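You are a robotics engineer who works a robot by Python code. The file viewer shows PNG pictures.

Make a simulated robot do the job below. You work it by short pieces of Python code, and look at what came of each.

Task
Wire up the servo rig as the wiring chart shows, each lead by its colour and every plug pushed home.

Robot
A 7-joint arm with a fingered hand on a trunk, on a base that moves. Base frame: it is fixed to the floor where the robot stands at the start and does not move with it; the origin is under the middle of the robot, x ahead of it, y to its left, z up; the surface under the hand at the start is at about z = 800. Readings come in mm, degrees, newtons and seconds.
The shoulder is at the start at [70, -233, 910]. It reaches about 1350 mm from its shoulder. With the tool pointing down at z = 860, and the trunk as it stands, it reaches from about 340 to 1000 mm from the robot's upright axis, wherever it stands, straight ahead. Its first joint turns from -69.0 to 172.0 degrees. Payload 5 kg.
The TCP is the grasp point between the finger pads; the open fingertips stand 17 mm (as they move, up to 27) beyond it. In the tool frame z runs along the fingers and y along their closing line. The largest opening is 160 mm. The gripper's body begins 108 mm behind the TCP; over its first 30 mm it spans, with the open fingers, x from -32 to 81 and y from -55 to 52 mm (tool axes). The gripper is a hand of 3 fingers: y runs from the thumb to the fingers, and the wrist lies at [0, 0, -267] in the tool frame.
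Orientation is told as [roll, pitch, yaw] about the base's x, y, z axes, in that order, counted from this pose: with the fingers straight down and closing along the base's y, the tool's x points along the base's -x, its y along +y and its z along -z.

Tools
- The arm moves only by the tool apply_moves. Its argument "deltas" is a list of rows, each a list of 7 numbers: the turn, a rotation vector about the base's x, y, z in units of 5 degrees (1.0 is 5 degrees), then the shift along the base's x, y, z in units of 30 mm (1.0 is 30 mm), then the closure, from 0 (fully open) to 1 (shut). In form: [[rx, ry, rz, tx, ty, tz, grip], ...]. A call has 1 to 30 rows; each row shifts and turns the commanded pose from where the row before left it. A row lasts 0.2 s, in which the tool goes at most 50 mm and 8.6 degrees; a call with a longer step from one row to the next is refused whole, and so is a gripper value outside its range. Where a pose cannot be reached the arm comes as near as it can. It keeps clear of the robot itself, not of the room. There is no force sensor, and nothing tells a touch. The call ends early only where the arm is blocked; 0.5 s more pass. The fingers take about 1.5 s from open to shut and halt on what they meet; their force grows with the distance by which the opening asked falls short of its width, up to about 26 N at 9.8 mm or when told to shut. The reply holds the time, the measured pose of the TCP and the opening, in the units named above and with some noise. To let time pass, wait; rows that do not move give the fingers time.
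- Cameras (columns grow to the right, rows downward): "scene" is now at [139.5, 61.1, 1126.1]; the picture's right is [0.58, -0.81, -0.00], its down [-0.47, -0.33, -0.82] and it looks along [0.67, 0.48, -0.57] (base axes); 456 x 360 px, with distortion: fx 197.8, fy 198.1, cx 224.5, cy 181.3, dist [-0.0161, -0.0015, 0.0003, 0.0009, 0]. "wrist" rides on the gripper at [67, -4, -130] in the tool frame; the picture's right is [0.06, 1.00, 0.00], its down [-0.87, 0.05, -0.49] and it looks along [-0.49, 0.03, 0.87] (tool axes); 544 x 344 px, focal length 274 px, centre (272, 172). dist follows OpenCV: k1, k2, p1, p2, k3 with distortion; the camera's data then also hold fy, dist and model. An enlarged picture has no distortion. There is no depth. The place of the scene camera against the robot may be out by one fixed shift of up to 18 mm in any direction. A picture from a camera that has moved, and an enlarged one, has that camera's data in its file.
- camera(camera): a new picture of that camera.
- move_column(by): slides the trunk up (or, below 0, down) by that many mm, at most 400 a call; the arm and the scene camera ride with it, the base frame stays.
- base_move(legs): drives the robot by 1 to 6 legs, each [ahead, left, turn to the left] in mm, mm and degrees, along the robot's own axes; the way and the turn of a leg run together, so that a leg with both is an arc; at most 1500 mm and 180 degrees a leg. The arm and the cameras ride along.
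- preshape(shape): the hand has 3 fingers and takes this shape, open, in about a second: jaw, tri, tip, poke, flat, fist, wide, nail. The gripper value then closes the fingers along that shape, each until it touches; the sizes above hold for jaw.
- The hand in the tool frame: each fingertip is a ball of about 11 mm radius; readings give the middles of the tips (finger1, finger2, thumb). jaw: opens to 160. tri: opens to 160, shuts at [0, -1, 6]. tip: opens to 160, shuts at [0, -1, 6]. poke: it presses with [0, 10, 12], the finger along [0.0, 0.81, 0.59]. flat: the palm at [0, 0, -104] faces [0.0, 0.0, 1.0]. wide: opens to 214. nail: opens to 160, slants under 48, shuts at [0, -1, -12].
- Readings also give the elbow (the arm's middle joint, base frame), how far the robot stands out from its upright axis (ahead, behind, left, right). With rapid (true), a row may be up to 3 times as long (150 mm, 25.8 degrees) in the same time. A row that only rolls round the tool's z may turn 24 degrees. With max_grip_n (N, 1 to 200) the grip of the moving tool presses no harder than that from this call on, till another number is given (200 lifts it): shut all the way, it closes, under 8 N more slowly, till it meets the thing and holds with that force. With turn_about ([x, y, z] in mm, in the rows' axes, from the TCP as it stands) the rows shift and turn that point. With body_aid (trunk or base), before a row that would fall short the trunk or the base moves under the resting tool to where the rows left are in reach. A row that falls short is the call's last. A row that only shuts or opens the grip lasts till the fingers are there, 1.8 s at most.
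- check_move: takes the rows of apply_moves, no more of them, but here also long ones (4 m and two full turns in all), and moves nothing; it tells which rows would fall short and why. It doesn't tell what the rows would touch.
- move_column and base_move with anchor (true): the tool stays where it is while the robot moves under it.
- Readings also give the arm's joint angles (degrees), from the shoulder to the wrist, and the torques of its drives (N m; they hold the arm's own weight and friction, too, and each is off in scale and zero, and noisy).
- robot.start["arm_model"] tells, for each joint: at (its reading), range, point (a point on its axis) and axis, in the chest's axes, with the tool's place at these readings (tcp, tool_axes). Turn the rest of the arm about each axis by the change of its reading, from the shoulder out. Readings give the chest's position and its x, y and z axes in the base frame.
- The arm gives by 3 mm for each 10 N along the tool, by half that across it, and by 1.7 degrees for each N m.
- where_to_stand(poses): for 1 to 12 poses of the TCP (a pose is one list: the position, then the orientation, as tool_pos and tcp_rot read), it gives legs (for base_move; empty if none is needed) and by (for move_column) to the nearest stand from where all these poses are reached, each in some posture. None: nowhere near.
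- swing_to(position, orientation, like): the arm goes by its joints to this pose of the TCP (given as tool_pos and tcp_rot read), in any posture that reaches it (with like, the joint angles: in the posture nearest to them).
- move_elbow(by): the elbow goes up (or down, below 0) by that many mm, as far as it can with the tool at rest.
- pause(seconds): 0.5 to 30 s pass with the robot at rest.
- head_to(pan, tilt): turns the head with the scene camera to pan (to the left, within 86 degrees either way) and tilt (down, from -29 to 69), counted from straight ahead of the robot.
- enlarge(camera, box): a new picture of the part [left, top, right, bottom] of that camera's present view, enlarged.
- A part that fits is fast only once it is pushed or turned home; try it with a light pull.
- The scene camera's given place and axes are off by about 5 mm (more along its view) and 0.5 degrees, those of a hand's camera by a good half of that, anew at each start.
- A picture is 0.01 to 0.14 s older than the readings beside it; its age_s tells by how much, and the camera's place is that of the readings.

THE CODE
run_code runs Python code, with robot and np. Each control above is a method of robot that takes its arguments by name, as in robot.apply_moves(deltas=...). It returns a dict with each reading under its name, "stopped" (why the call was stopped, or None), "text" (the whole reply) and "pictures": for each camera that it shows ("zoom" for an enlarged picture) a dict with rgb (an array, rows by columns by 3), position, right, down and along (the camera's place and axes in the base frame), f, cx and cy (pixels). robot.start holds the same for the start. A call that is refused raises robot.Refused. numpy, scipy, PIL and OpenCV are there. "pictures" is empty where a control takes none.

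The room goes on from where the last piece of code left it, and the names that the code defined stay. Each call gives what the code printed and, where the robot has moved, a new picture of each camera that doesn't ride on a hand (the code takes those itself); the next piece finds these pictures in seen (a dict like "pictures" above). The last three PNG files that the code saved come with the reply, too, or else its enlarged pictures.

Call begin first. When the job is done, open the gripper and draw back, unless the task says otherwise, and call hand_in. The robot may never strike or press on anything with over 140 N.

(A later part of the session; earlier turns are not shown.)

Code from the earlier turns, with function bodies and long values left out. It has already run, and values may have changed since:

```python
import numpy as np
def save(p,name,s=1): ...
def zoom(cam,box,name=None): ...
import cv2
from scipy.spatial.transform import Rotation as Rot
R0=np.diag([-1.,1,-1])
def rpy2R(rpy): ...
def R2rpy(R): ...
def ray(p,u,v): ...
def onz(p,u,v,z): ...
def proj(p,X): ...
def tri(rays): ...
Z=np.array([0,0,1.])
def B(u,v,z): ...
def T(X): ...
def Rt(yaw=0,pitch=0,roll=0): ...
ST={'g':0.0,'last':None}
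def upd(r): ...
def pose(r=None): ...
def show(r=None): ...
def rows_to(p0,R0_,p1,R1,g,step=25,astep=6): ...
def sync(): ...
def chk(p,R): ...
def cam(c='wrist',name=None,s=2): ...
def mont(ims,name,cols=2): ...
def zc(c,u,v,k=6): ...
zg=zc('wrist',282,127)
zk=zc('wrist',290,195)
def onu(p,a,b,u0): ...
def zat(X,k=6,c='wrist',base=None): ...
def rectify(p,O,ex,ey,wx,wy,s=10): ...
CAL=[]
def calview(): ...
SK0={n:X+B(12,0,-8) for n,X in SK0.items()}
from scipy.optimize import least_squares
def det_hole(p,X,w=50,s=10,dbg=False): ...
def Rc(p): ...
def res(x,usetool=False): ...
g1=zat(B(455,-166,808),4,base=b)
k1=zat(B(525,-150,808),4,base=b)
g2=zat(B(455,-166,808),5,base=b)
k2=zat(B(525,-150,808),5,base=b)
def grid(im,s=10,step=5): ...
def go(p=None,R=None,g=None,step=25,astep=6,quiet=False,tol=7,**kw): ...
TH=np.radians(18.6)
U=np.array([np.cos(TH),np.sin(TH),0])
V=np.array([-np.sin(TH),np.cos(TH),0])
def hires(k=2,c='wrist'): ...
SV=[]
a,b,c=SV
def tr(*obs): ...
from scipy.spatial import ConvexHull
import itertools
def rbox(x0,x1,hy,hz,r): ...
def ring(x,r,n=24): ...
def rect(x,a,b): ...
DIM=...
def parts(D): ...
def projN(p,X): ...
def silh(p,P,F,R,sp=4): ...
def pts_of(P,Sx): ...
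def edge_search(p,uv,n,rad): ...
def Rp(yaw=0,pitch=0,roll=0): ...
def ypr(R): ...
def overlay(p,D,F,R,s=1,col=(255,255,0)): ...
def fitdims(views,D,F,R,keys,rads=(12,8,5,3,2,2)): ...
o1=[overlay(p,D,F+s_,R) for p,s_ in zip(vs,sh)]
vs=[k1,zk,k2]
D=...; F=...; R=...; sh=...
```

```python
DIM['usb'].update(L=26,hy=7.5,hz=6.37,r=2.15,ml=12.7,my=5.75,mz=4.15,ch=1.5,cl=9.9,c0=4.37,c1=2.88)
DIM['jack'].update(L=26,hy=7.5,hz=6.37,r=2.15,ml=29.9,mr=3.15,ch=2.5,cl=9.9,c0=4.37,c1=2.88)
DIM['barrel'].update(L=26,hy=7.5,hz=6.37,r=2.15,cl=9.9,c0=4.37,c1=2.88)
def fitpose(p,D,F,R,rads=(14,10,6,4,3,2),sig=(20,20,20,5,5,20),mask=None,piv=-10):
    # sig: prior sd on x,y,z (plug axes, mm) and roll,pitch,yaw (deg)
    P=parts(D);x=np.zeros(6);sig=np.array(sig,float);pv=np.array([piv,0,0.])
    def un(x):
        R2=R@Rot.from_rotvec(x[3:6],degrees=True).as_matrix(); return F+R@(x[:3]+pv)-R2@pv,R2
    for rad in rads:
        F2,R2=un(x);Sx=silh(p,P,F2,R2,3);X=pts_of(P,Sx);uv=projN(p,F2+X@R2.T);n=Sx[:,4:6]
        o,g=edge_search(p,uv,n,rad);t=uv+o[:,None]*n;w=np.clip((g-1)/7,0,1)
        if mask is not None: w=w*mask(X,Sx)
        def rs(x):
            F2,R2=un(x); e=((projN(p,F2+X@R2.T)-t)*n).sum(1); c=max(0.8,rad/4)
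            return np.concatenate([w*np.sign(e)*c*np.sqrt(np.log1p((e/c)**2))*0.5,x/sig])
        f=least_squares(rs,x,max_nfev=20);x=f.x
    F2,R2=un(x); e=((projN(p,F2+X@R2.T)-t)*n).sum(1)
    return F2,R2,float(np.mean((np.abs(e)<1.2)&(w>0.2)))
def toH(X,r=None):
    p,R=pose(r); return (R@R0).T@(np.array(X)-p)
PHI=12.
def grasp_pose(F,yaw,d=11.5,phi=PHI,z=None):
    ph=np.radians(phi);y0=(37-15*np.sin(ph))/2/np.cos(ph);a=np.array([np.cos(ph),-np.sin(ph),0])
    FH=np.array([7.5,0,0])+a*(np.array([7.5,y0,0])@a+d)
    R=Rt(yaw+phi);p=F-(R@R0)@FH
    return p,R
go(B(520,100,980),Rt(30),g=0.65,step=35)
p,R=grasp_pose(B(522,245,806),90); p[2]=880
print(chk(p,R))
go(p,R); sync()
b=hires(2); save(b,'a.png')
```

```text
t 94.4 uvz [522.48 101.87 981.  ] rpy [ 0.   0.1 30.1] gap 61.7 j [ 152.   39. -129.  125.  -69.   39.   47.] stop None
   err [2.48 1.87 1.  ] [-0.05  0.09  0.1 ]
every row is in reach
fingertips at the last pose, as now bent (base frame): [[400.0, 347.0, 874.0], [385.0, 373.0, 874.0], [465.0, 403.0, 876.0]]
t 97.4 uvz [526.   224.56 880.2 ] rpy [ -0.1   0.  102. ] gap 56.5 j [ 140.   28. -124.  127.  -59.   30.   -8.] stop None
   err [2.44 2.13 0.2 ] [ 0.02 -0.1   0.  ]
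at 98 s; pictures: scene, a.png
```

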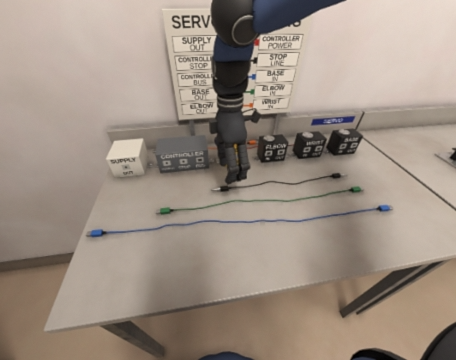

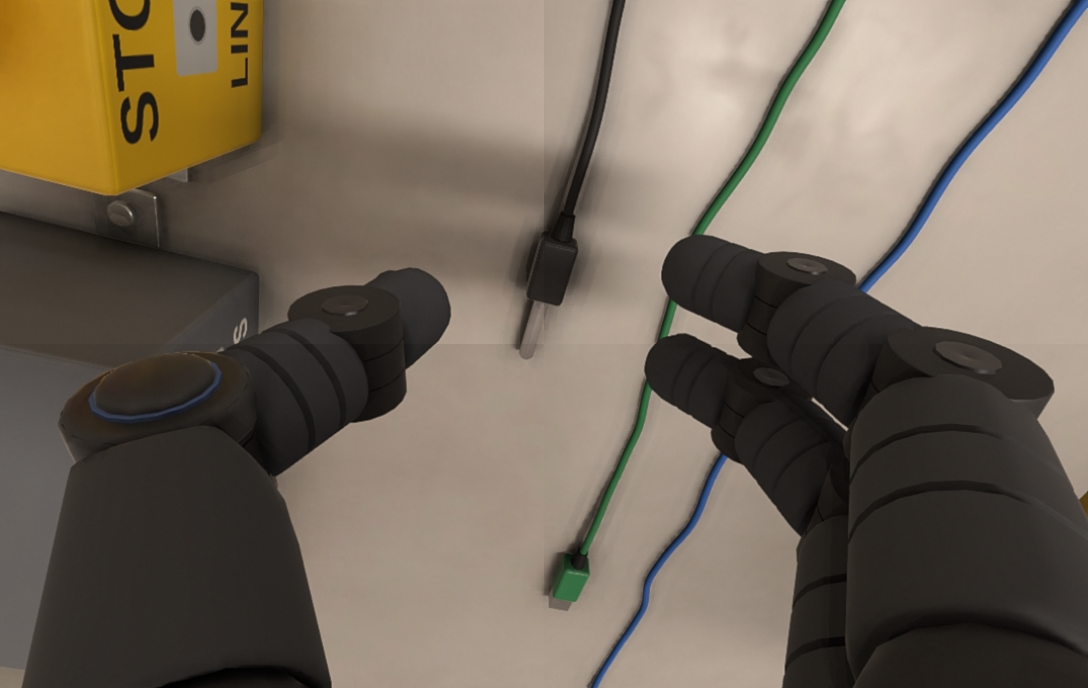

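```python
def tips_base(r=None):
    r=r or ST['last'];p,R=pose(r); return [p+R@np.array(t) for t in r['fingertips']]
def fit_ball(p,C,rad_mm=11,angs=(-70,70),side=1):
    C=C.copy()
    for rad in (20,10,5,3):
        d=C-p['position'];L=np.linalg.norm(d);d/=L
        e1=p['right']-d*(p['right']@d);e1/=np.linalg.norm(e1);e2=np.cross(d,e1)
        a=np.radians(np.linspace(*angs,50));dirs=side*np.cos(a)[:,None]*e1+np.sin(a)[:,None]*e2
        pts=lambda C,r:C+dirs*r/np.sqrt(1-(r/L)**2)
        uv=projN(p,pts(C,rad_mm));c=projN(p,C[None])[0];n=uv-c;n/=np.linalg.norm(n,axis=1)[:,None]
        o,g=edge_search(p,uv,n,rad);t=uv+o[:,None]*n
        f=least_squares(lambda x:((projN(p,pts(C+x[0]*e1+x[1]*e2,rad_mm+x[2]))-t)*n).sum(1)*np.clip(g/8,0,1),np.zeros(3),loss='soft_l1')
        C=C+f.x[0]*e1+f.x[1]*e2;rad_mm+=f.x[2]
    return C,rad_mm,np.std(f.fun)
b=cam('wrist'); z=zc('wrist',272,150,2.5)
for i,C in enumerate(tips_base()):
    C2,rr,e=fit_ball(z,C,side=1 if i==2 else -1,angs=(-60,40)); print(toH(C),toH(C2),rr,e,(C2-C)@Rc(z))
F0=onz(b,273,151,808);F0[2]=805.7
z=zat(F0,6,base=b)
F,R,q=fitpose(z,DIM['jack'],F0,Rp(90),sig=(20,20,3,2,2,20),rads=(25,14,10,6,4,3,2));print(T(F),ypr(R),q)
mont([overlay(z,DIM['jack'],F,R,2)],'a.png',1)
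```

```text
[-15.   38.6  -5.9] [-13.9   39.39  -5.23] 10.529794277014139 0.2769840058801324 [ 0.72  1.33 -0.02]
[14.6 37.9 -5.4] [15.6  38.88 -4.49] 10.201054254111975 0.45938482435843303 [ 0.92  1.37 -0.27]
[  0.8 -40.6  -5.4] [  2.   -39.39  -5.11] 11.621186071318368 0.2736121458346829 [1.13 1.25 0.38]
[520.22 254.44 800.32] [89.43 -0.73  3.7 ] 0.4486486486486487
at 98 s; pictures: a.png
```

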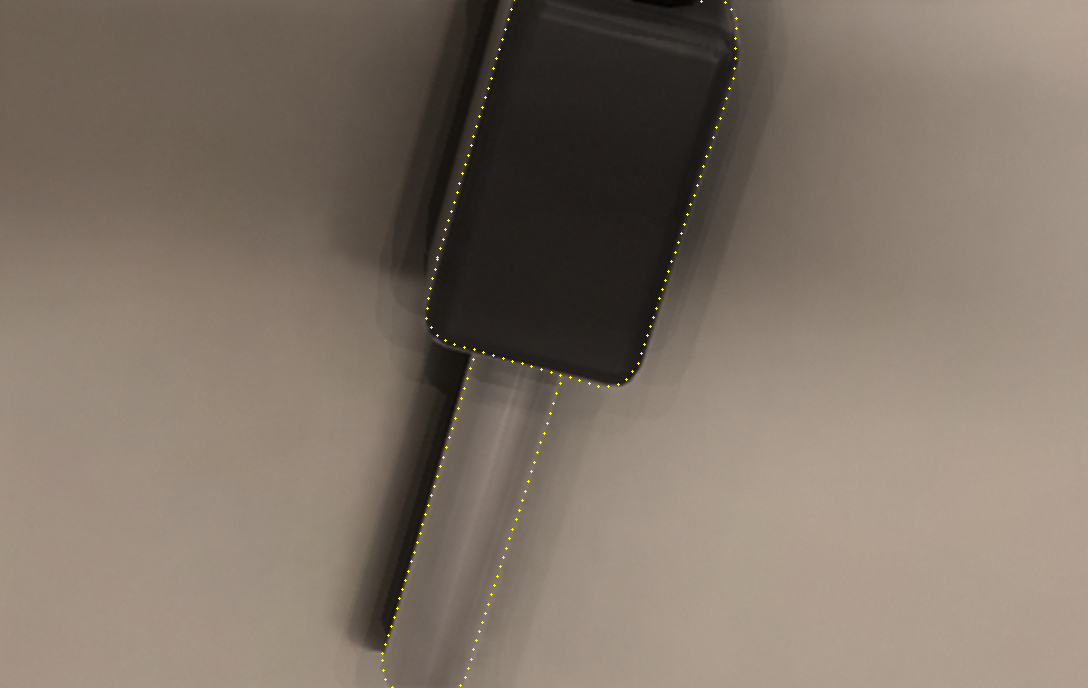

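```python
offs=[];rots=[]
for d in CAL:
    p,R=d['pose'];b_=d['base'];offs.append(R.T@(b_['position']-p));rots.append(R.T@Rc(b_))
RCm=Rot.from_matrix(rots).mean().as_matrix()
print(np.c_[np.array(offs),[Rot.from_matrix(RCm.T@r_).as_rotvec(degrees=True) for r_ in rots]])
OFF=np.mean(offs,0);print(OFF,RCm)
z=zat(F0,4,base=b)
F,R,q=fitpose(z,DIM['jack'],F0,Rp(90),sig=(20,20,3,1,1,20),rads=(25,14,10,6,4,3,2));print(T(F),ypr(R),q)
F,R,q=fitpose(z,DIM['jack'],F0,Rp(90),sig=(20,20,.1,1,1,20),rads=(25,14,10,6,4,3,2));print(T(F),ypr(R),q)
mont([overlay(z,DIM['jack'],F,R,2)],'a.png',1)
```

```text
[[  68.26   -3.78 -131.23    0.06    0.21   -0.06]
 [  65.43   -3.69 -129.71    0.01    0.09   -0.02]
 [  65.7    -5.59 -128.65   -0.01   -0.      0.01]
 [  66.11   -2.66 -128.99   -0.05   -0.12    0.02]
 [  65.73   -2.87 -128.82    0.02   -0.06    0.1 ]
 [  65.5    -3.52 -129.78    0.05    0.04    0.03]
 [  67.15   -5.61 -129.29   -0.04   -0.09   -0.04]
 [  66.04   -4.7  -128.6     0.06    0.06    0.  ]
 [  64.17   -5.48 -127.96   -0.05   -0.09    0.04]
 [  66.21   -3.29 -128.87   -0.05   -0.04   -0.08]]
[  66.03   -4.12 -129.19] [[ 0.06 -0.87 -0.49]
 [ 1.    0.05  0.03]
 [-0.   -0.49  0.87]]
[521.04 251.85 805.68] [90.14 -0.05  0.4 ] 0.8611111111111112
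[521.05 251.84 805.71] [90.13 -0.06  0.42] 0.8611111111111112
at 98 s; pictures: a.png
```

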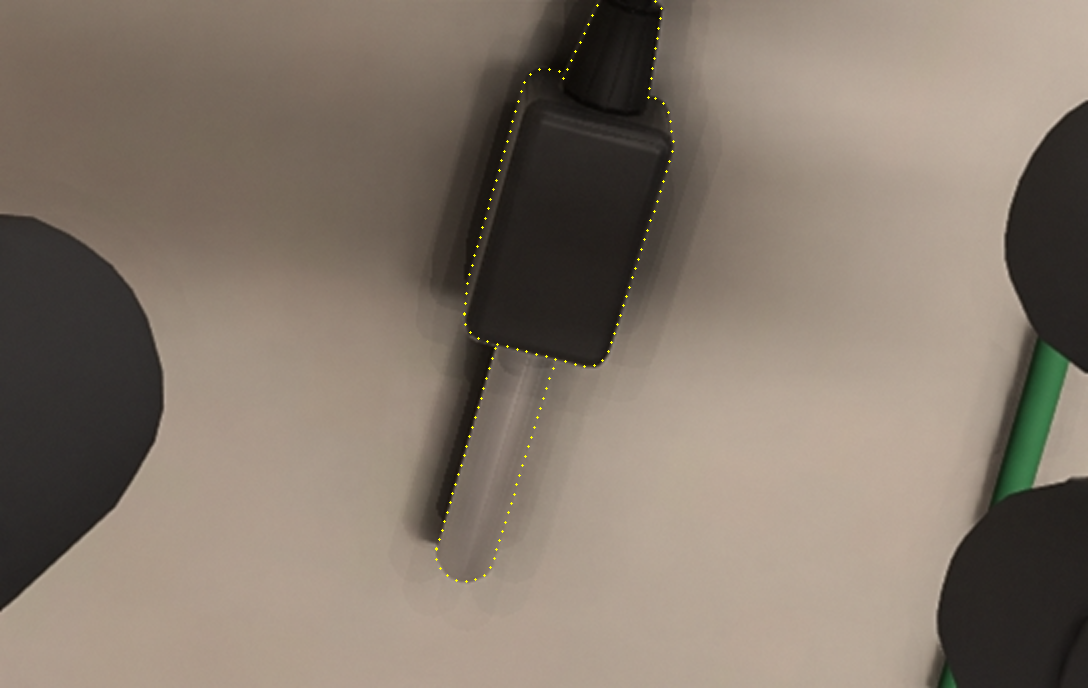

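```python
def camtool(b):
    R=Rc(b)@RCm.T; return b['position']-R@OFF,R
U18=np.array([np.cos(np.radians(18)),np.sin(np.radians(18)),0]);V18=np.array([-U18[1],U18[0],0])
cm=[(440,-170,900),(530,-190,900),(520,-170,850),(500,-120,900),(500,-230,900),(540,-170,980),(520,-150,880),(510,-170,920),(510,-170,920),(600,-170,960)]
for d,c_ in zip(CAL,cm):
    P_=c_[0]*U18+c_[1]*V18+c_[2]*Z
    print(d['pose'][0]-P_,camtool(d['base'])[0]-P_)
print(T(camtool(b)[0]-ST['p']),T(pose()[0]-ST['p']))
```

```text
[ 1.9  -1.09 -0.7 ] [-0.65 -1.02  1.26]
[ 0.63 -0.28 -0.3 ] [0.97 0.53 0.22]
[-1.38  0.29  1.8 ] [-0.4  -0.95  1.47]
[ 0.59 -0.18 -1.1 ] [ 0.99  0.91 -1.24]
[ 1.3  -0.97  0.4 ] [ 0.63 -0.02  0.09]
[-0.6   2.61 -0.7 ] [-0.43  3.39 -0.17]
[ 2.4   1.97 -0.3 ] [ 2.08  0.07 -0.84]
[-1.97 -3.32  1.7 ] [-1.86 -3.48  0.92]
[-0.47  0.88  0.3 ] [ 2.08 -0.25  0.26]
[ 1.33 -1.13 -0.9 ] [ 1.09 -0.44 -1.17]
[1.92 0.19 1.52] [0. 0. 0.]
at 98 s; pictures: none, as the robot has not moved
```

```python
DC=np.array([-2.8,-0.6,0.]); OFF0=OFF.copy(); OFF=OFF0+RCm@DC
def fixp(p):
    if not p.get('fx_'): p['position']=p['position']+Rc(p)@DC; p['fx_']=True
    return p
def wc(): return fixp(cam('wrist'))
def wz(X,k=4,b=None):
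    b=b or wc(); a_,b_=proj(b,X); return fixp(zc('wrist',a_,b_,k))
def settle(t=0.5): return upd(robot.pause(seconds=t))
def inH(b,F,R=None):
    p,Rt_=camtool(b);M=Rt_@R0
    return M.T@(F-p) if R is None else (M.T@(F-p),Rot.from_matrix(M.T@R).as_euler('xyz',degrees=True)[::-1])
def servo_to(b,pt,Rt_,**kw):
    # move so that the camera-derived tool pose becomes (pt,Rt_)
    p,R=camtool(b); dR=Rt_@R.T
    return go(ST['p']+pt-p,dR@ST['R'],**kw)
ZP=805.7
def see_table(kind,F,yaw,sz=1.0,k=3.5,rads=(25,14,10,6,4,3,2),roll=0):
    D=DIM[kind];R=Rp(yaw,0,roll);b=wc();z=wz(F+R[:,0]*(D['ml']-36)/2,k,b)
    F,R,q=fitpose(z,D,F,R,sig=(20,20,sz,1,1,20),rads=rads)
    print('plug',T(F),ypr(R),'q',round(q,2),'inH',*inH(z,F,R)); return z,F,R
z,F,R=see_table('jack',F+Rc(b)@DC,90)
pg,Rg=grasp_pose(F,ypr(R)[0]);pg[2]=827
ST['g']=0.8
servo_to(z,pg,Rg,step=12); settle()
z,F,R=see_table('jack',F,90)
mont([overlay(z,DIM['jack'],F,R,2)],'a.png',1); print(ST['last']['joint torques'])
```

```text
plug [523.89 252.07 805.43] [90.18 -0.06  0.48] q 0.89 inH [ 27.11  -1.51 -75.95] [-11.87   0.07   0.61]
t 99.5 uvz [521.33 230.14 825.2 ] rpy [ -0.1   0.  102. ] gap 32.6 j [ 135.   27. -125.  129.  -57.   24.   -6.] stop None
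   err [-2.27  0.82 -0.28] [ 0.14 -0.12 -0.13]
plug [523.55 251.   804.6 ] [90.17  0.38  0.43] q 0.73 inH [ 20.68  -4.49 -21.01] [-11.8    0.47   0.56]
[37.49, -1.77, 11.8, -7.1, 0.14, 0.09, 0.05]
at 100 s; pictures: scene, a.png
```

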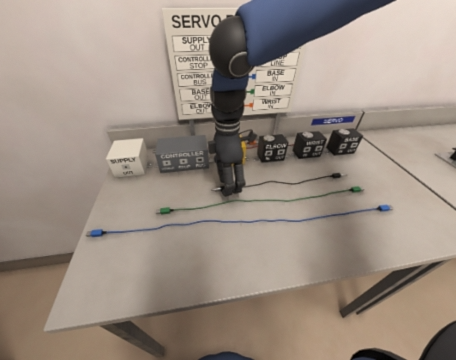

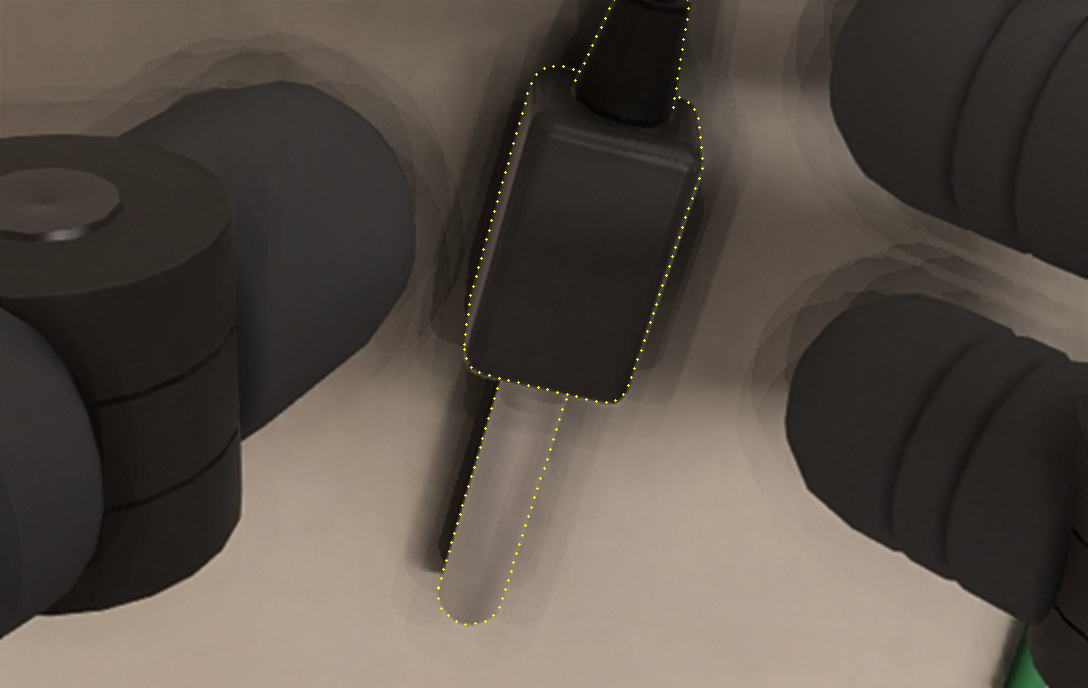

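```python
AM=robot.start['arm_model']
def jac(r):
    q=np.array(r['joint angles'])-np.array(AM['at']); Rr=np.eye(3);t=np.zeros(3);ax=[];pt=[]
    for a,p_,dq in zip(AM['axis'],AM['point'],q):
        a=Rr@np.array(a);p_=Rr@np.array(p_)+t;ax.append(a);pt.append(p_)
        Q=Rot.from_rotvec(a/np.linalg.norm(a)*dq,degrees=True).as_matrix(); Rr=Q@Rr;t=Q@(t-p_)+p_
    tcp=Rr@np.array(AM['tcp'])+t; C=np.array(r['chest axes']).T
    return np.array([C@np.cross(a,tcp-p_)/1000 for a,p_ in zip(ax,pt)]),C@tcp+r['chest position']
def force(r,r0):
    J,_=jac(r); dt=np.array(r['joint torques'])-np.array(r0['joint torques']); w=np.array([1,1,1.5,1.5,5,5,5.])
    return T(-np.linalg.lstsq(J*w[:,None],dt*w,rcond=None)[0])
print(jac(ST['last'])[1],pose()[0])
pg,Rg=grasp_pose(F,ypr(R)[0]);pg[2]=camtool(z)[0][2]-5
servo_to(z,pg,Rg,quiet=True); r0=settle()
z,F,R=see_table('jack',F,90,rads=(14,8,4,3,2))
for i in range(5):
    go(ST['p']-1.5*Z,quiet=True); r=settle(); print(T(r['tool_pos']),T(camtool(wc())[0]),force(r,r0),r['joint torques'],np.array(r['fingertips'])[:,2])
    z,F,R=see_table('jack',F,90,rads=(14,8,4,3,2))
    if force(r,r0)[2]>5: break
mont([overlay(z,DIM['jack'],F,R,2)],'a.png',1)
```

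```text
[419.11 384.36 829.05] [420.9 384.5 825.2]
plug [522.3  251.58 804.07] [90.21  0.24  0.43] q 0.81 inH [ 22.79  -3.47 -16.08] [-12.3    0.41   0.46]
[523.29 229.06 818.6 ] [523.86 228.13 818.7 ] [-0.66  0.2  -0.02] [38.16, -2.47, 11.53, -8.11, 0.06, 0.04, 0.03] [6.2 6.3 3.7]
plug [522.37 251.76 803.82] [90.18  0.24  0.49] q 0.82 inH [ 23.39  -3.63 -14.88] [-12.28   0.24   0.56]
[525.19 228.42 818.7 ] [525.35 228.89 818.78] [-0.56  0.14 -0.07] [38.16, -2.19, 11.7, -7.8, 0.08, 0.02, 0.03] [6.2 6.3 3.7]
plug [522.74 252.58 803.98] [90.09  0.16  0.27] q 0.8 inH [ 23.68  -2.54 -14.82] [-12.33   0.22   0.27]
[523.32 227.25 819.3 ] [524.56 226.7  818.22] [-0.56 -0.68  5.37] [35.47, -3.42, 10.53, -6.43, 0.32, -0.06, 0.04] [6.2 6.3 5. ]
plug [522.88 250.31 803.68] [90.24  0.21  0.78] q 0.8 inH [ 23.39  -3.43 -14.59] [-12.2    0.31   0.79]
at 105 s; pictures: scene, a.png
```

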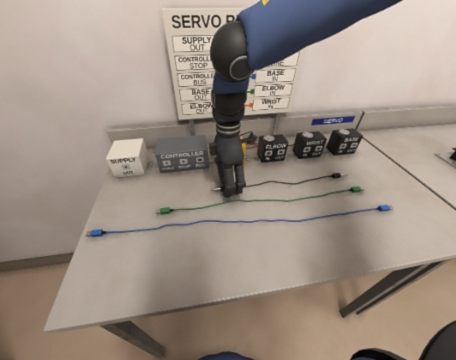

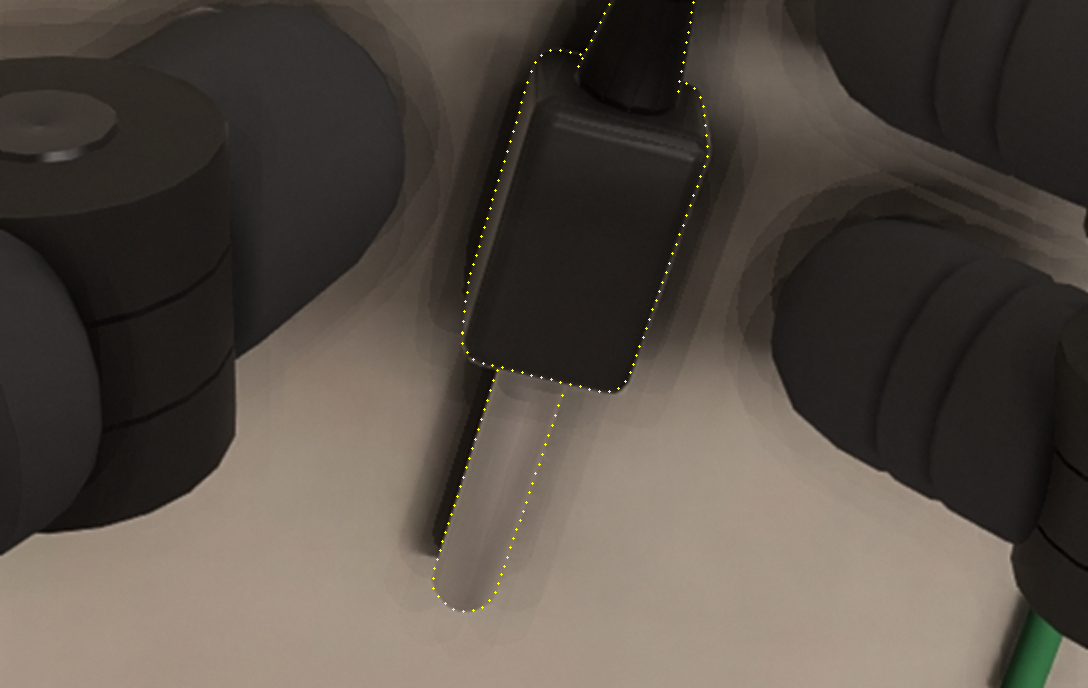

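```python
def grip(g,n=None,rows=1):
    ST['g']=g; kw={} if n is None else {'max_grip_n':n}
    r=upd(robot.apply_moves(deltas=[[0,0,0,0,0,0,g]]*rows,**kw)); print('gap',r['finger_gap'],r['fingertips']); return r
go(ST['p']+0.5*Z,quiet=True)
grip(0.86); r=grip(1.0,15,3); print(force(r,r0))
z,F,R=see_table('jack',F,90,rads=(14,8,4,3,2),k=3)
mont([overlay(z,DIM['jack'],F,R,2)],'a.png',1)
s=zat(F,6,'scene'); save(s,'b.png',2)
```

```text
gap 19.3 [[14.5, 15.5, 4.1], [-16.0, 16.3, 5.5], [0.2, -15.9, 3.4]]
gap 15.6 [[15.4, 14.6, 4.7], [-15.5, 15.8, 4.6], [0.1, -14.9, 1.6]]
[-0.68 -0.34  1.41]
plug [523.84 247.49 803.66] [88.35 -0.07 -0.09] q 0.2 inH [ 18.77  -5.92 -15.01] [-14.18  -0.04  -0.14]
at 108 s; pictures: scene, a.png, b.png
```

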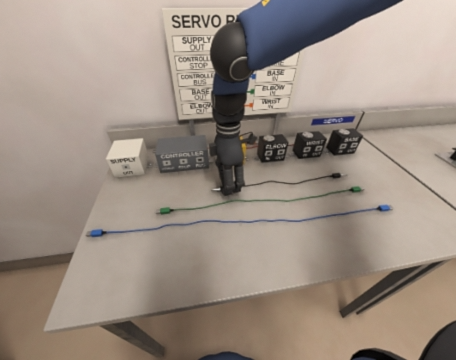

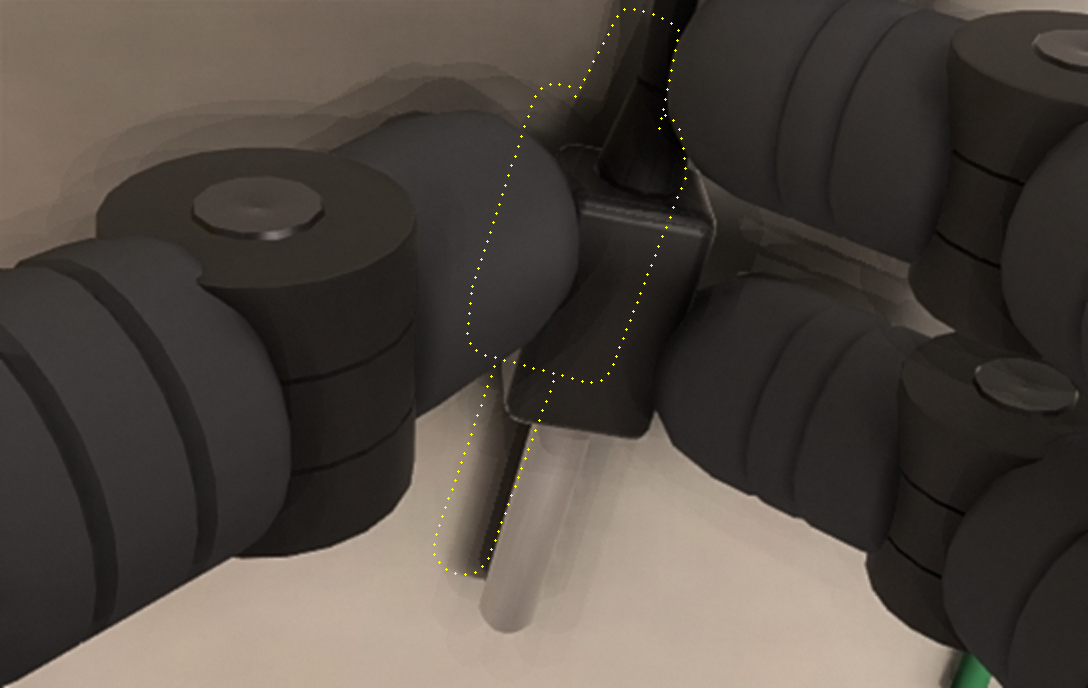

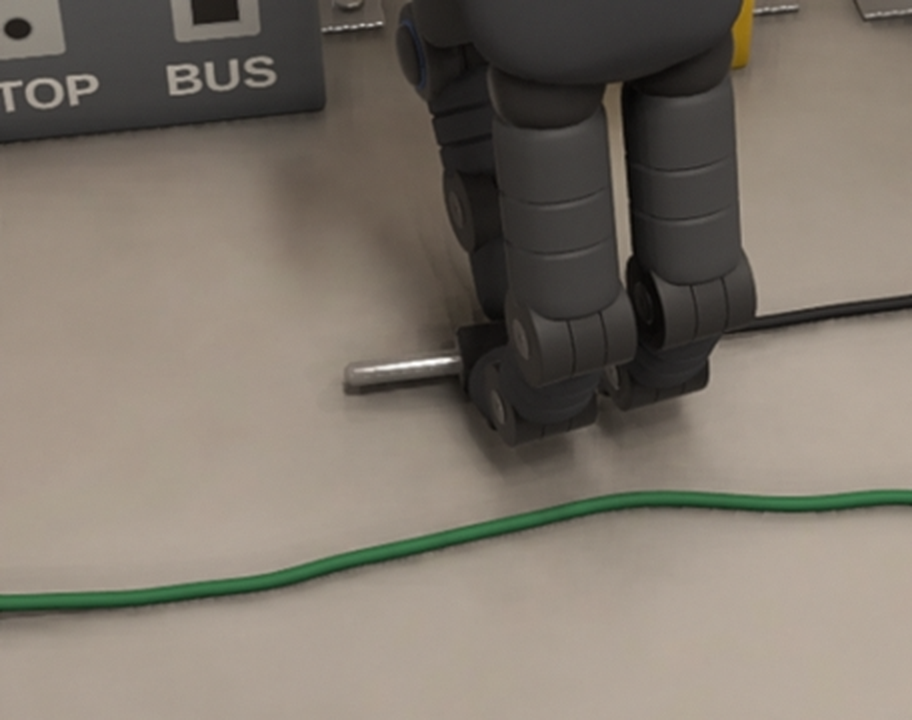

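```python
go(ST['p']+12*Z,step=4); r=settle(); print(r['finger_gap'],r['fingertips'])
z=wz(F-5*R[:,0]+12*Z,3); save(z,'a.png',2)
s=zat(F,6,'scene'); save(s,'b.png',2)
```

```text
t 108.7 uvz [524.78 229.71 829.9 ] rpy [ -0.1  -0.1 102.4] gap 15.2 j [ 136.   28. -125.  128.  -57.   24.   -7.] stop None
   err [-0.6   1.76  1.42] [ 0.33 -0.23  0.07]
15.2 [[15.1, 14.9, 4.5], [-15.5, 15.8, 4.6], [0.6, -14.4, 1.6]]
at 109 s; pictures: scene, a.png, b.png
```

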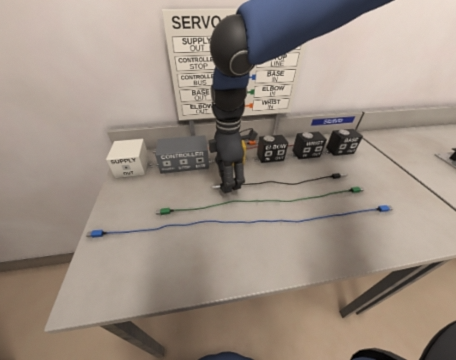

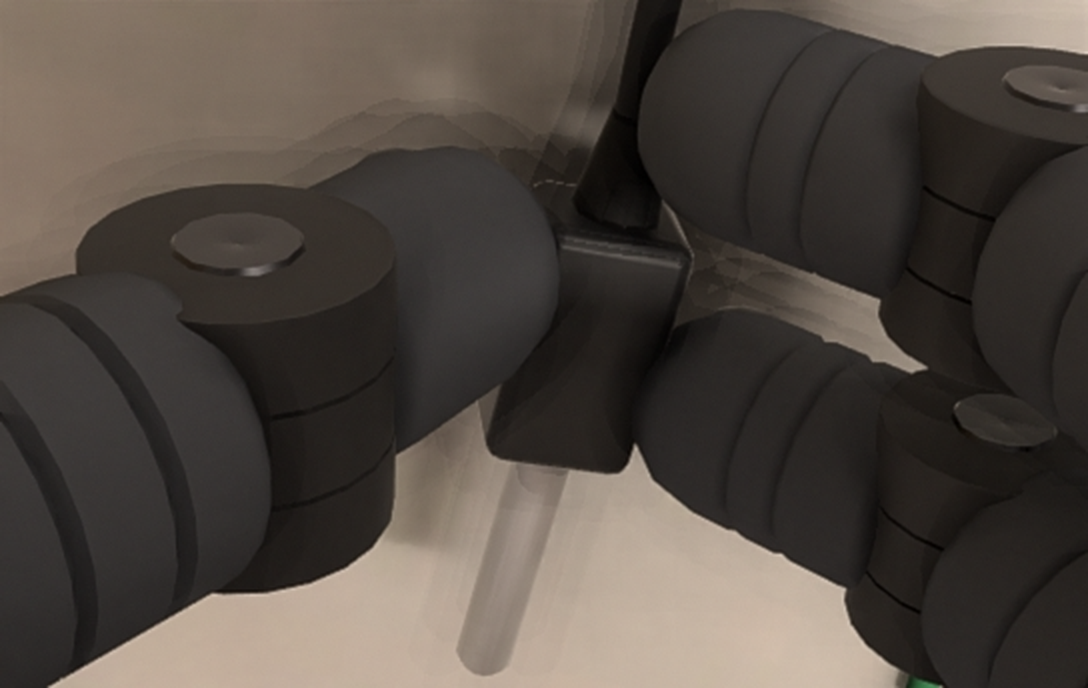

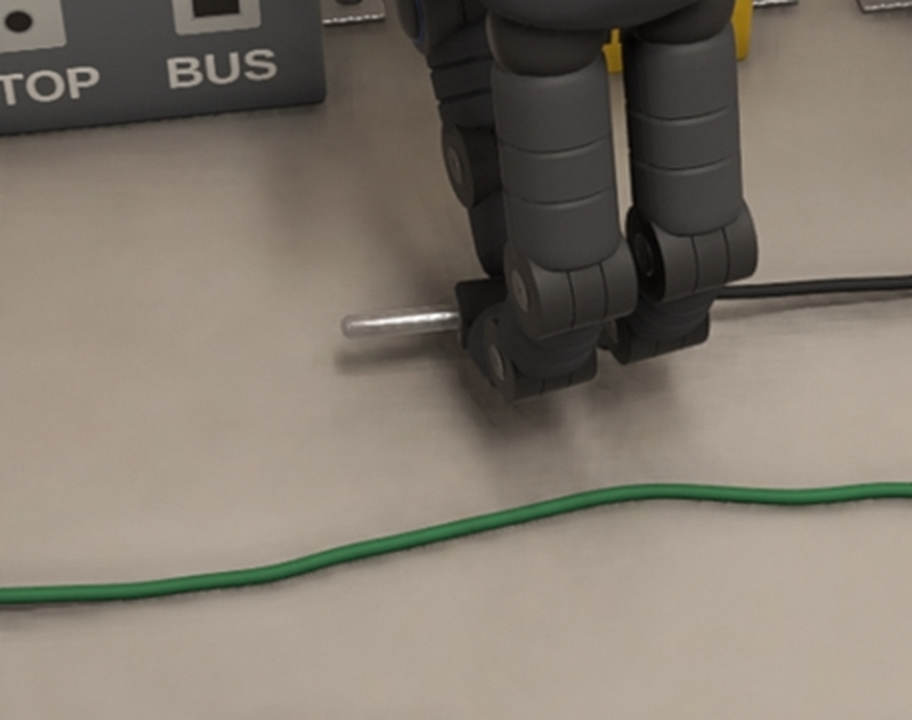

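```python
def pnp(p,pts,F,R,sig=(30,30,30,30,30,30)):
    X=np.array([a for a,_ in pts],float);t=np.array([b for _,b in pts],float)
    un=lambda x:(F+R@x[:3],R@Rot.from_rotvec(x[3:],degrees=True).as_matrix())
    f=least_squares(lambda x:np.concatenate([(projN(p,un(x)[0]+X@un(x)[1].T)-t).ravel(),x/np.array(sig)]),np.zeros(6))
    print('pnp res',f.fun[:-6]); return un(f.x)
pts=[((27.4,0,0),(485/2,648/2)),((-1,-6.9,5.7),(492/2,452/2)),((-1,6.9,5.7),(623/2,467/2)),((-25.3,6.9,5.7),(688/2,258/2)),((-25.3,-6.9,-5.7),(535/2,184/2)),((-25.3,6.9,-5.7),(670/2,205/2))]
F1,R1=pnp(z,pts[:5],F+12*Z,R)
print(T(F1),ypr(R1),inH(z,F1,R1))
F2,R2,q=fitpose(z,DIM['jack'],F1,R1,rads=(5,4,3,2),sig=(5,5,5,10,5,5));print(T(F2),ypr(R2),q,inH(z,F2,R2))
mont([overlay(z,DIM['jack'],F2,R2,2)],'a.png',1)
mont([overlay(s,DIM['jack'],F2,R2,2)],'b.png',1)
```

```text
pnp res [ 0.29 -0.4  -0.21 -0.51 -0.5   0.99  0.85 -0.82 -0.45  0.76]
[520.34 253.31 816.02] [91.59 -3.42 -8.57] (array([ 25.75,  -2.2 , -14.98]), array([-10.93,  -3.3 ,  -8.59]))
[520.49 252.59 817.5 ] [91.51 -2.67 -8.74] 0.6721311475409836 (array([ 25.02,  -2.19, -13.5 ]), array([-11.01,  -2.55,  -8.76]))
at 109 s; pictures: a.png, b.png
```

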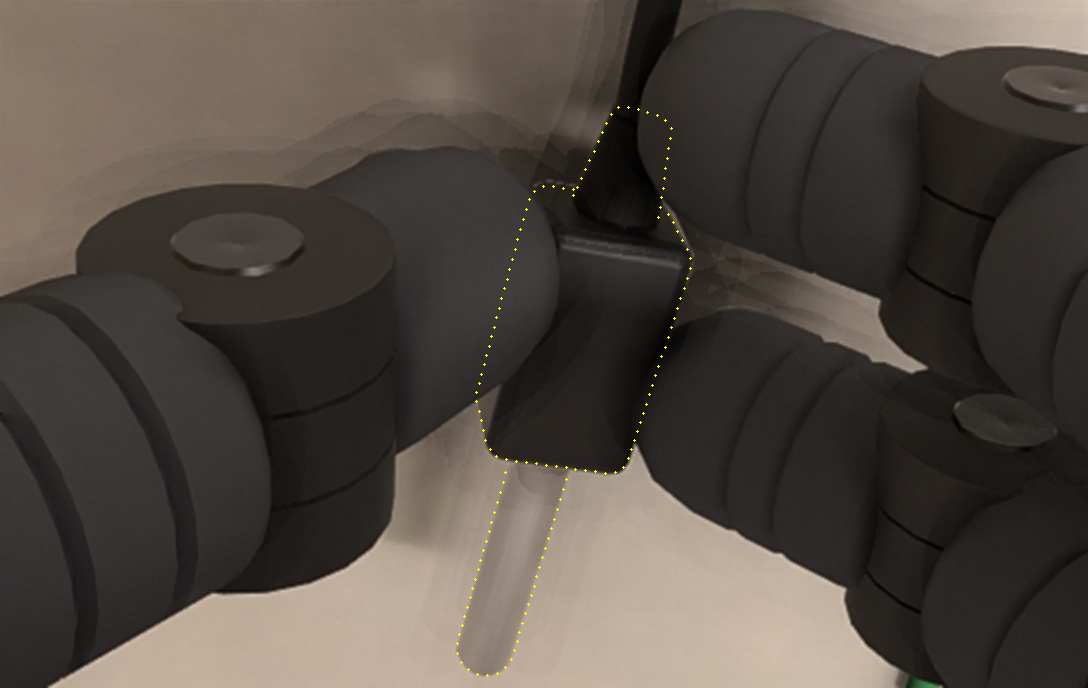

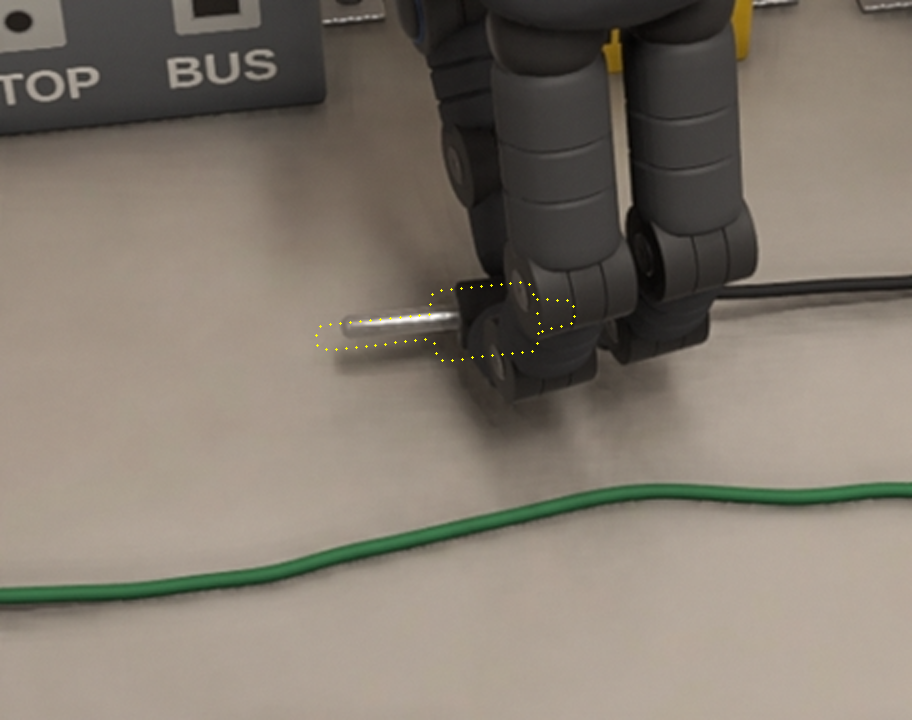

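```python
HP={}
def remember(z,F,R):
    p,Rt_=camtool(z);M=Rt_@R0;HP['F']=M.T@(F-p);HP['R']=M.T@R
def predict(b):
    p,Rt_=camtool(b);M=Rt_@R0;return p+M@HP['F'],M@HP['R']
def see_hand(kind,k=3.5,rads=(8,5,4,3,2),sig=(3,3,3,5,4,4),keep=True,mask=None):
    D=DIM[kind];b=wc();F,R=predict(b);z=wz(F+R[:,0]*(D['ml']-30)/2,k,b)
    F,R,q=fitpose(z,D,F,R,sig=sig,rads=rads,mask=mask)
    if keep: remember(z,F,R)
    print('plug',T(F),ypr(R),'q',round(q,2),'inH',*inH(z,F,R)); return z,F,R
remember(z,F2,R2)
go(B(525,290,857),Rt(70),step=10,astep=4); settle()
z,F,R=see_hand('jack',3)
go(B(545,362,857),Rt(11),step=10,astep=4); r=settle(); print(r['finger_gap'],r['fingertips'])
z,F,R=see_hand('jack',3)
mont([overlay(z,DIM['jack'],F,R,2)],'a.png',1)
b=fixp(hires(2)); save(b,'b.png')
```

```text
t 111.5 uvz [524.96 291.38 858.7 ] rpy [-0.1  0.1 69.9] gap 15.1 j [ 135.   23. -119.  125.  -59.   28.   30.] stop None
   err [-0.04  1.38  1.7 ] [-0.13 -0.06 -0.1 ]
plug [536.16 311.85 846.49] [ 58.83  -4.45 -10.46] q 0.69 inH [ 24.38  -2.35 -11.83] [-11.21  -4.48 -10.33]
t 115.5 uvz [543.34 362.   858.6 ] rpy [ 0.   0.1 11. ] gap 14.2 j [ 130.   17. -113.  119.  -62.   28.   90.] stop None
   err [-1.66  0.    1.6 ] [-0.02  0.1  -0.  ]
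14.2 [[15.5, 11.1, 4.1], [-15.5, 15.8, 4.6], [0.6, -14.4, 1.6]]
plug [567.89 363.18 850.06] [ -1.84 -10.55 -13.1 ] q 0.67 inH [24.16 -3.04 -9.37] [-12.99 -10.57 -13.25]
at 116 s; pictures: scene, a.png, b.png
```

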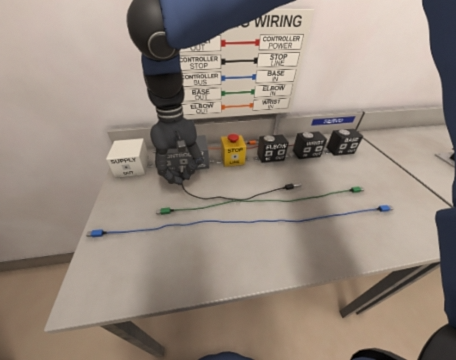

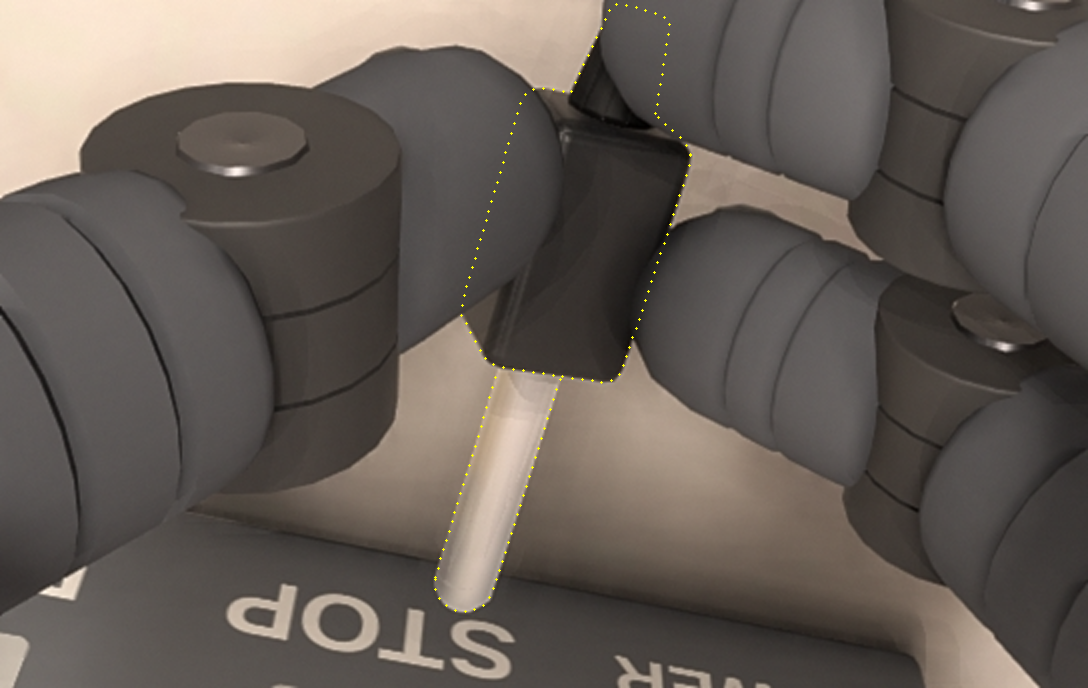

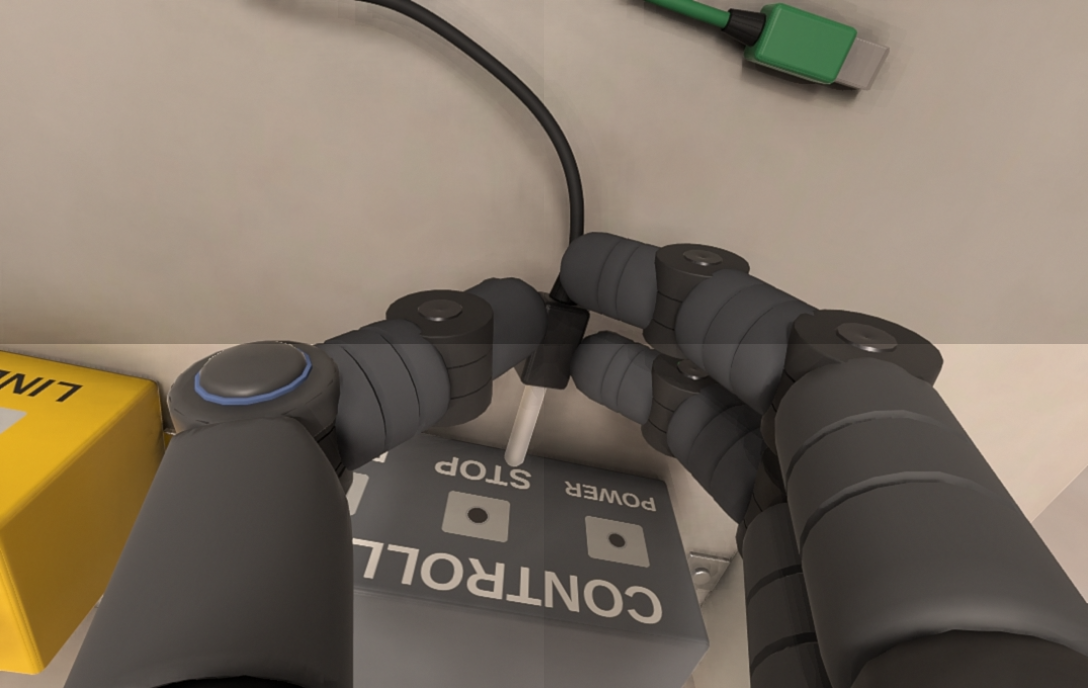

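```python
def sock_pts(pw,ph,hole):
    X=[];N=[];K=[]
    for s_ in (-1,1):
        for t in np.linspace(-pw+2.5,pw-2.5,24): X.append((t,s_*ph));N.append((0,s_));K.append(0)
        for t in np.linspace(-ph+2.5,ph-2.5,20): X.append((s_*pw,t));N.append((s_,0));K.append(0)
    if len(hole)==1:
        for a in np.linspace(0,2*np.pi,30,endpoint=False): X.append((hole[0]*np.cos(a),hole[0]*np.sin(a)));N.append((np.cos(a),np.sin(a)));K.append(1)
    else:
        for s_ in (-1,1):
            for t in np.linspace(-hole[0]+1,hole[0]-1,12): X.append((t,s_*hole[1]));N.append((0,s_));K.append(1)
            for t in np.linspace(-hole[1]+1,hole[1]-1,8): X.append((s_*hole[0],t));N.append((s_,0));K.append(1)
    X=np.array(X);N=np.array(N); return X[:,:1]*V+X[:,1:]*Z,N[:,:1]*V+N[:,1:]*Z,np.array(K)
def fitsock(p,C,dims,su=3,rads=(12,8,4,3,2),free=False,occl=None):
    x=np.zeros(3+(len(dims) if free else 0)); dims=np.array(dims,float)
    def un(x):
        d=dims+x[3:] if free else dims
        X,N,K=sock_pts(d[0],d[1],d[2:]); return C+B(*x[:3])+X,N,K
    for rad in rads:
        X,N,K=un(x);uv=projN(p,X);tg=projN(p,X+0.1*np.cross(U,N))-uv;n=np.c_[tg[:,1],-tg[:,0]];n/=np.linalg.norm(n,axis=1)[:,None]
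        o,g=edge_search(p,uv,n,rad);t=uv+o[:,None]*n;w=np.clip((g-2)/8,0,1)
        if occl is not None: w=w*occl(uv)
        def rs(x):
            e=((projN(p,un(x)[0])-t)*n).sum(1);c=max(0.6,rad/4)
            return np.concatenate([w*np.sign(e)*c*np.sqrt(np.log1p((e/c)**2)),[x[0]/su]])
        x=least_squares(rs,x,max_nfev=20).x
    e=((projN(p,un(x)[0])-t)*n).sum(1)
    return C+B(*x[:3]),(dims+x[3:] if free else dims),float(np.mean((np.abs(e)<1)&(w>.2)))
def ov_sock(im,p,C,dims,s=1):
    for a,b_ in projN(p,C+sock_pts(dims[0],dims[1],dims[2:])[0])*s-.5: cv2.circle(im,(int(round(a)),int(round(b_))),0 if s==1 else 1,(0,255,255),-1)
    return im
out=[]
for k in (0,1,2,3,4,6):
    row=[]
    for n,p in CAL[k]['z'].items():
        p=fixp(p);h=det_hole(p,SK0[n])[0]; o,d=p['position'],h-p['position']; C=o+d*(639-o@U)/(d@U)
        C,dm,q=fitsock(p,C,(12,10,6.5,4.5),su=0.001,free=True); row.append(T(C)[1]); out.append(dm); 
        if n=='bin':print(k,n,T(C),dm,q)
    print(np.diff(row))
print(np.mean(out,0),np.std(out,0))
r=settle(3); z,F,R=see_hand('jack',3); print(r['fingertips'])
b=wc(); Cs=onu(b,478/2,516/2,638.5); Cp=onu(b,616/2,540/2,638.5); print(T(Cs),T(Cp))
zs=wz(Cs,6,b); zp=wz(Cp,6,b)
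mont([grid(rectify(zs,Cs,-V,-Z,40,40)),grid(rectify(zp,Cp,-V,-Z,40,40)),zs,zp],'a.png')
```

```text
0 bin [ 639.   -229.28  839.63] [12.15 10.24  6.5   4.5 ] 1.0
[46.12 99.47 46.34]
1 bin [ 639.   -229.16  839.65] [12.08 10.22  6.5   4.37] 0.921875
[45.92 99.07 46.22]
2 bin [ 639.   -229.51  840.79] [12.07 10.13  6.47  4.5 ] 1.0
[45.84 98.92 46.1 ]
3 bin [ 639.   -229.02  840.1 ] [12.1  10.16  6.41  4.46] 1.0
[45.79 98.75 45.99]
4 bin [ 639.   -227.66  838.97] [12.21 10.24  6.46  4.51] 1.0
[46.33 99.83 46.61]
6 bin [ 639.   -230.53  839.96] [12.09 10.16  6.47  4.49] 1.0
[45.93 99.08 46.13]
[12.15 10.2   6.43  4.48] [0.07 0.05 0.09 0.04]
plug [568.03 363.07 849.96] [ -1.87 -10.73 -13.62] q 0.68 inH [24.22 -3.05 -9.48] [-13.02 -10.74 -13.77]
[[15.5, 11.1, 4.1], [-15.5, 15.8, 4.6], [0.6, -14.4, 1.6]]
[638.5  357.81 840.9 ] [638.5  412.5  840.25]
at 119 s; pictures: scene, a.png
```

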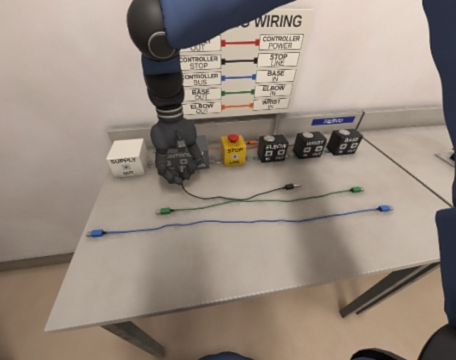

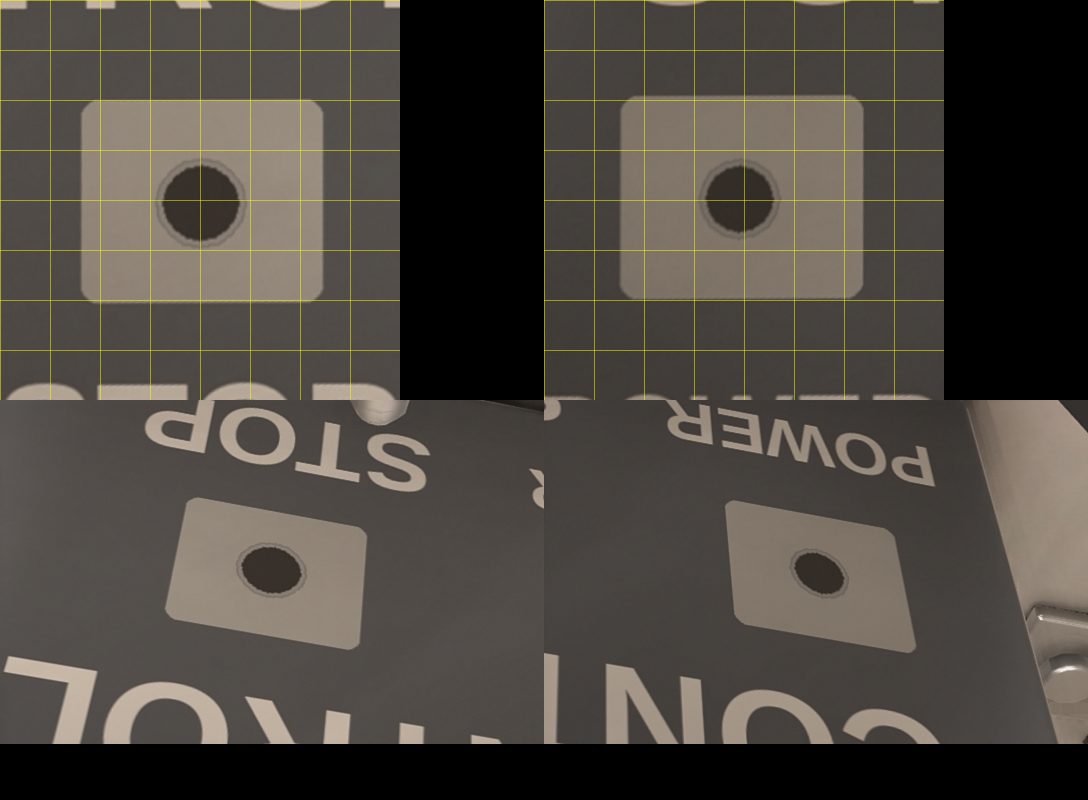

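```python
SD={'usb':(12.1,10.15,6.47,4.49),'jack':(12.1,10.15,3.8),'barrel':(12.1,10.15,3.35)}
def see_sock(kind,C,k=5,su=1.0,occl=None,rads=(14,8,4,3,2)):
    b=wc();z=wz(C,k,b);C,_,q=fitsock(z,C,SD[kind],su=su,occl=occl,rads=rads);print('sock',T(C),'q',round(q,2));return z,C
def align(kind,z,F,R,C,gap,keep_roll=True,pitch=0,yaw=0,roll=0,off=(0,0),**kw):
    D=DIM[kind]
    if keep_roll:
        a=R[:,0];t=Rp(yaw,pitch)[:,0];ax=np.cross(a,t);dR=Rot.from_rotvec(ax/max(np.linalg.norm(ax),1e-9)*np.arccos(np.clip(a@t,-1,1))).as_matrix()
    else: dR=Rp(yaw,pitch,roll)@R.T
    tip=F+R[:,0]*D['ml'];tipd=C-U*gap+off[0]*V+off[1]*Z
    p,_=camtool(z);pn=tipd+dR@(p-tip)
    kw.setdefault('step',6);kw.setdefault('astep',3)
    return go(ST['p']+pn-p,dR@ST['R'],**kw)
def look(kind,C,k=3.5,name='a.png',su=0.7,**kw):
    z,F,R=see_hand(kind,k,**kw); D=DIM[kind]
    hull=cv2.convexHull(projN(z,F+np.vstack(parts(D)[:2])@R.T).astype(np.float32))
    zs=wz(C,5); hull=cv2.convexHull(projN(zs,F+np.vstack(parts(D)[:2])@R.T).astype(np.float32))
    oc=lambda uv:np.array([cv2.pointPolygonTest(hull,(float(a),float(b_)),True)<-4 for a,b_ in uv])
    C2,_,q=fitsock(zs,C,SD[kind],su=su,occl=oc,rads=(14,8,4,3,2))
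    tip=F+R[:,0]*D['ml']; print('sock',T(C2),'q',round(q,2),'| tip-sock',T(tip-C2),'F-sock',T(F-C2))
    if name:
        mont([ov_sock(overlay(z,D,F,R),z,C2,SD[kind]),ov_sock(overlay(zs,D,F,R),zs,C2,SD[kind])],name)
    return z,F,R,C2
zs,C=see_sock('jack',Cs,su=10)
align('jack',z,F,R,C,5); r0=settle()
z,F,R,C=look('jack',C,su=10)
s=zat(C,6,'scene'); save(s,'b.png',2)
```

```text
sock [638.56 357.61 840.68] q 0.92
t 120.7 uvz [583.36 355.82 852.7 ] rpy [ 2.2 10.5 13.2] gap 14.2 j [ 127.   16. -117.  108.  -65.   39.   78.] stop None
   err [0.48 0.02 0.62] [-0.04 -0.    0.15]
plug [605.27 357.96 839.01] [ -0.18  -1.23 -15.5 ] q 0.58 inH [24.11 -3.09 -9.12] [-13.2  -11.87 -15.23]
sock [638.7  357.45 838.88] q 0.72 | tip-sock [-3.53  0.41  0.77] F-sock [-33.42   0.51   0.13]
at 121 s; pictures: scene, a.png, b.png
```

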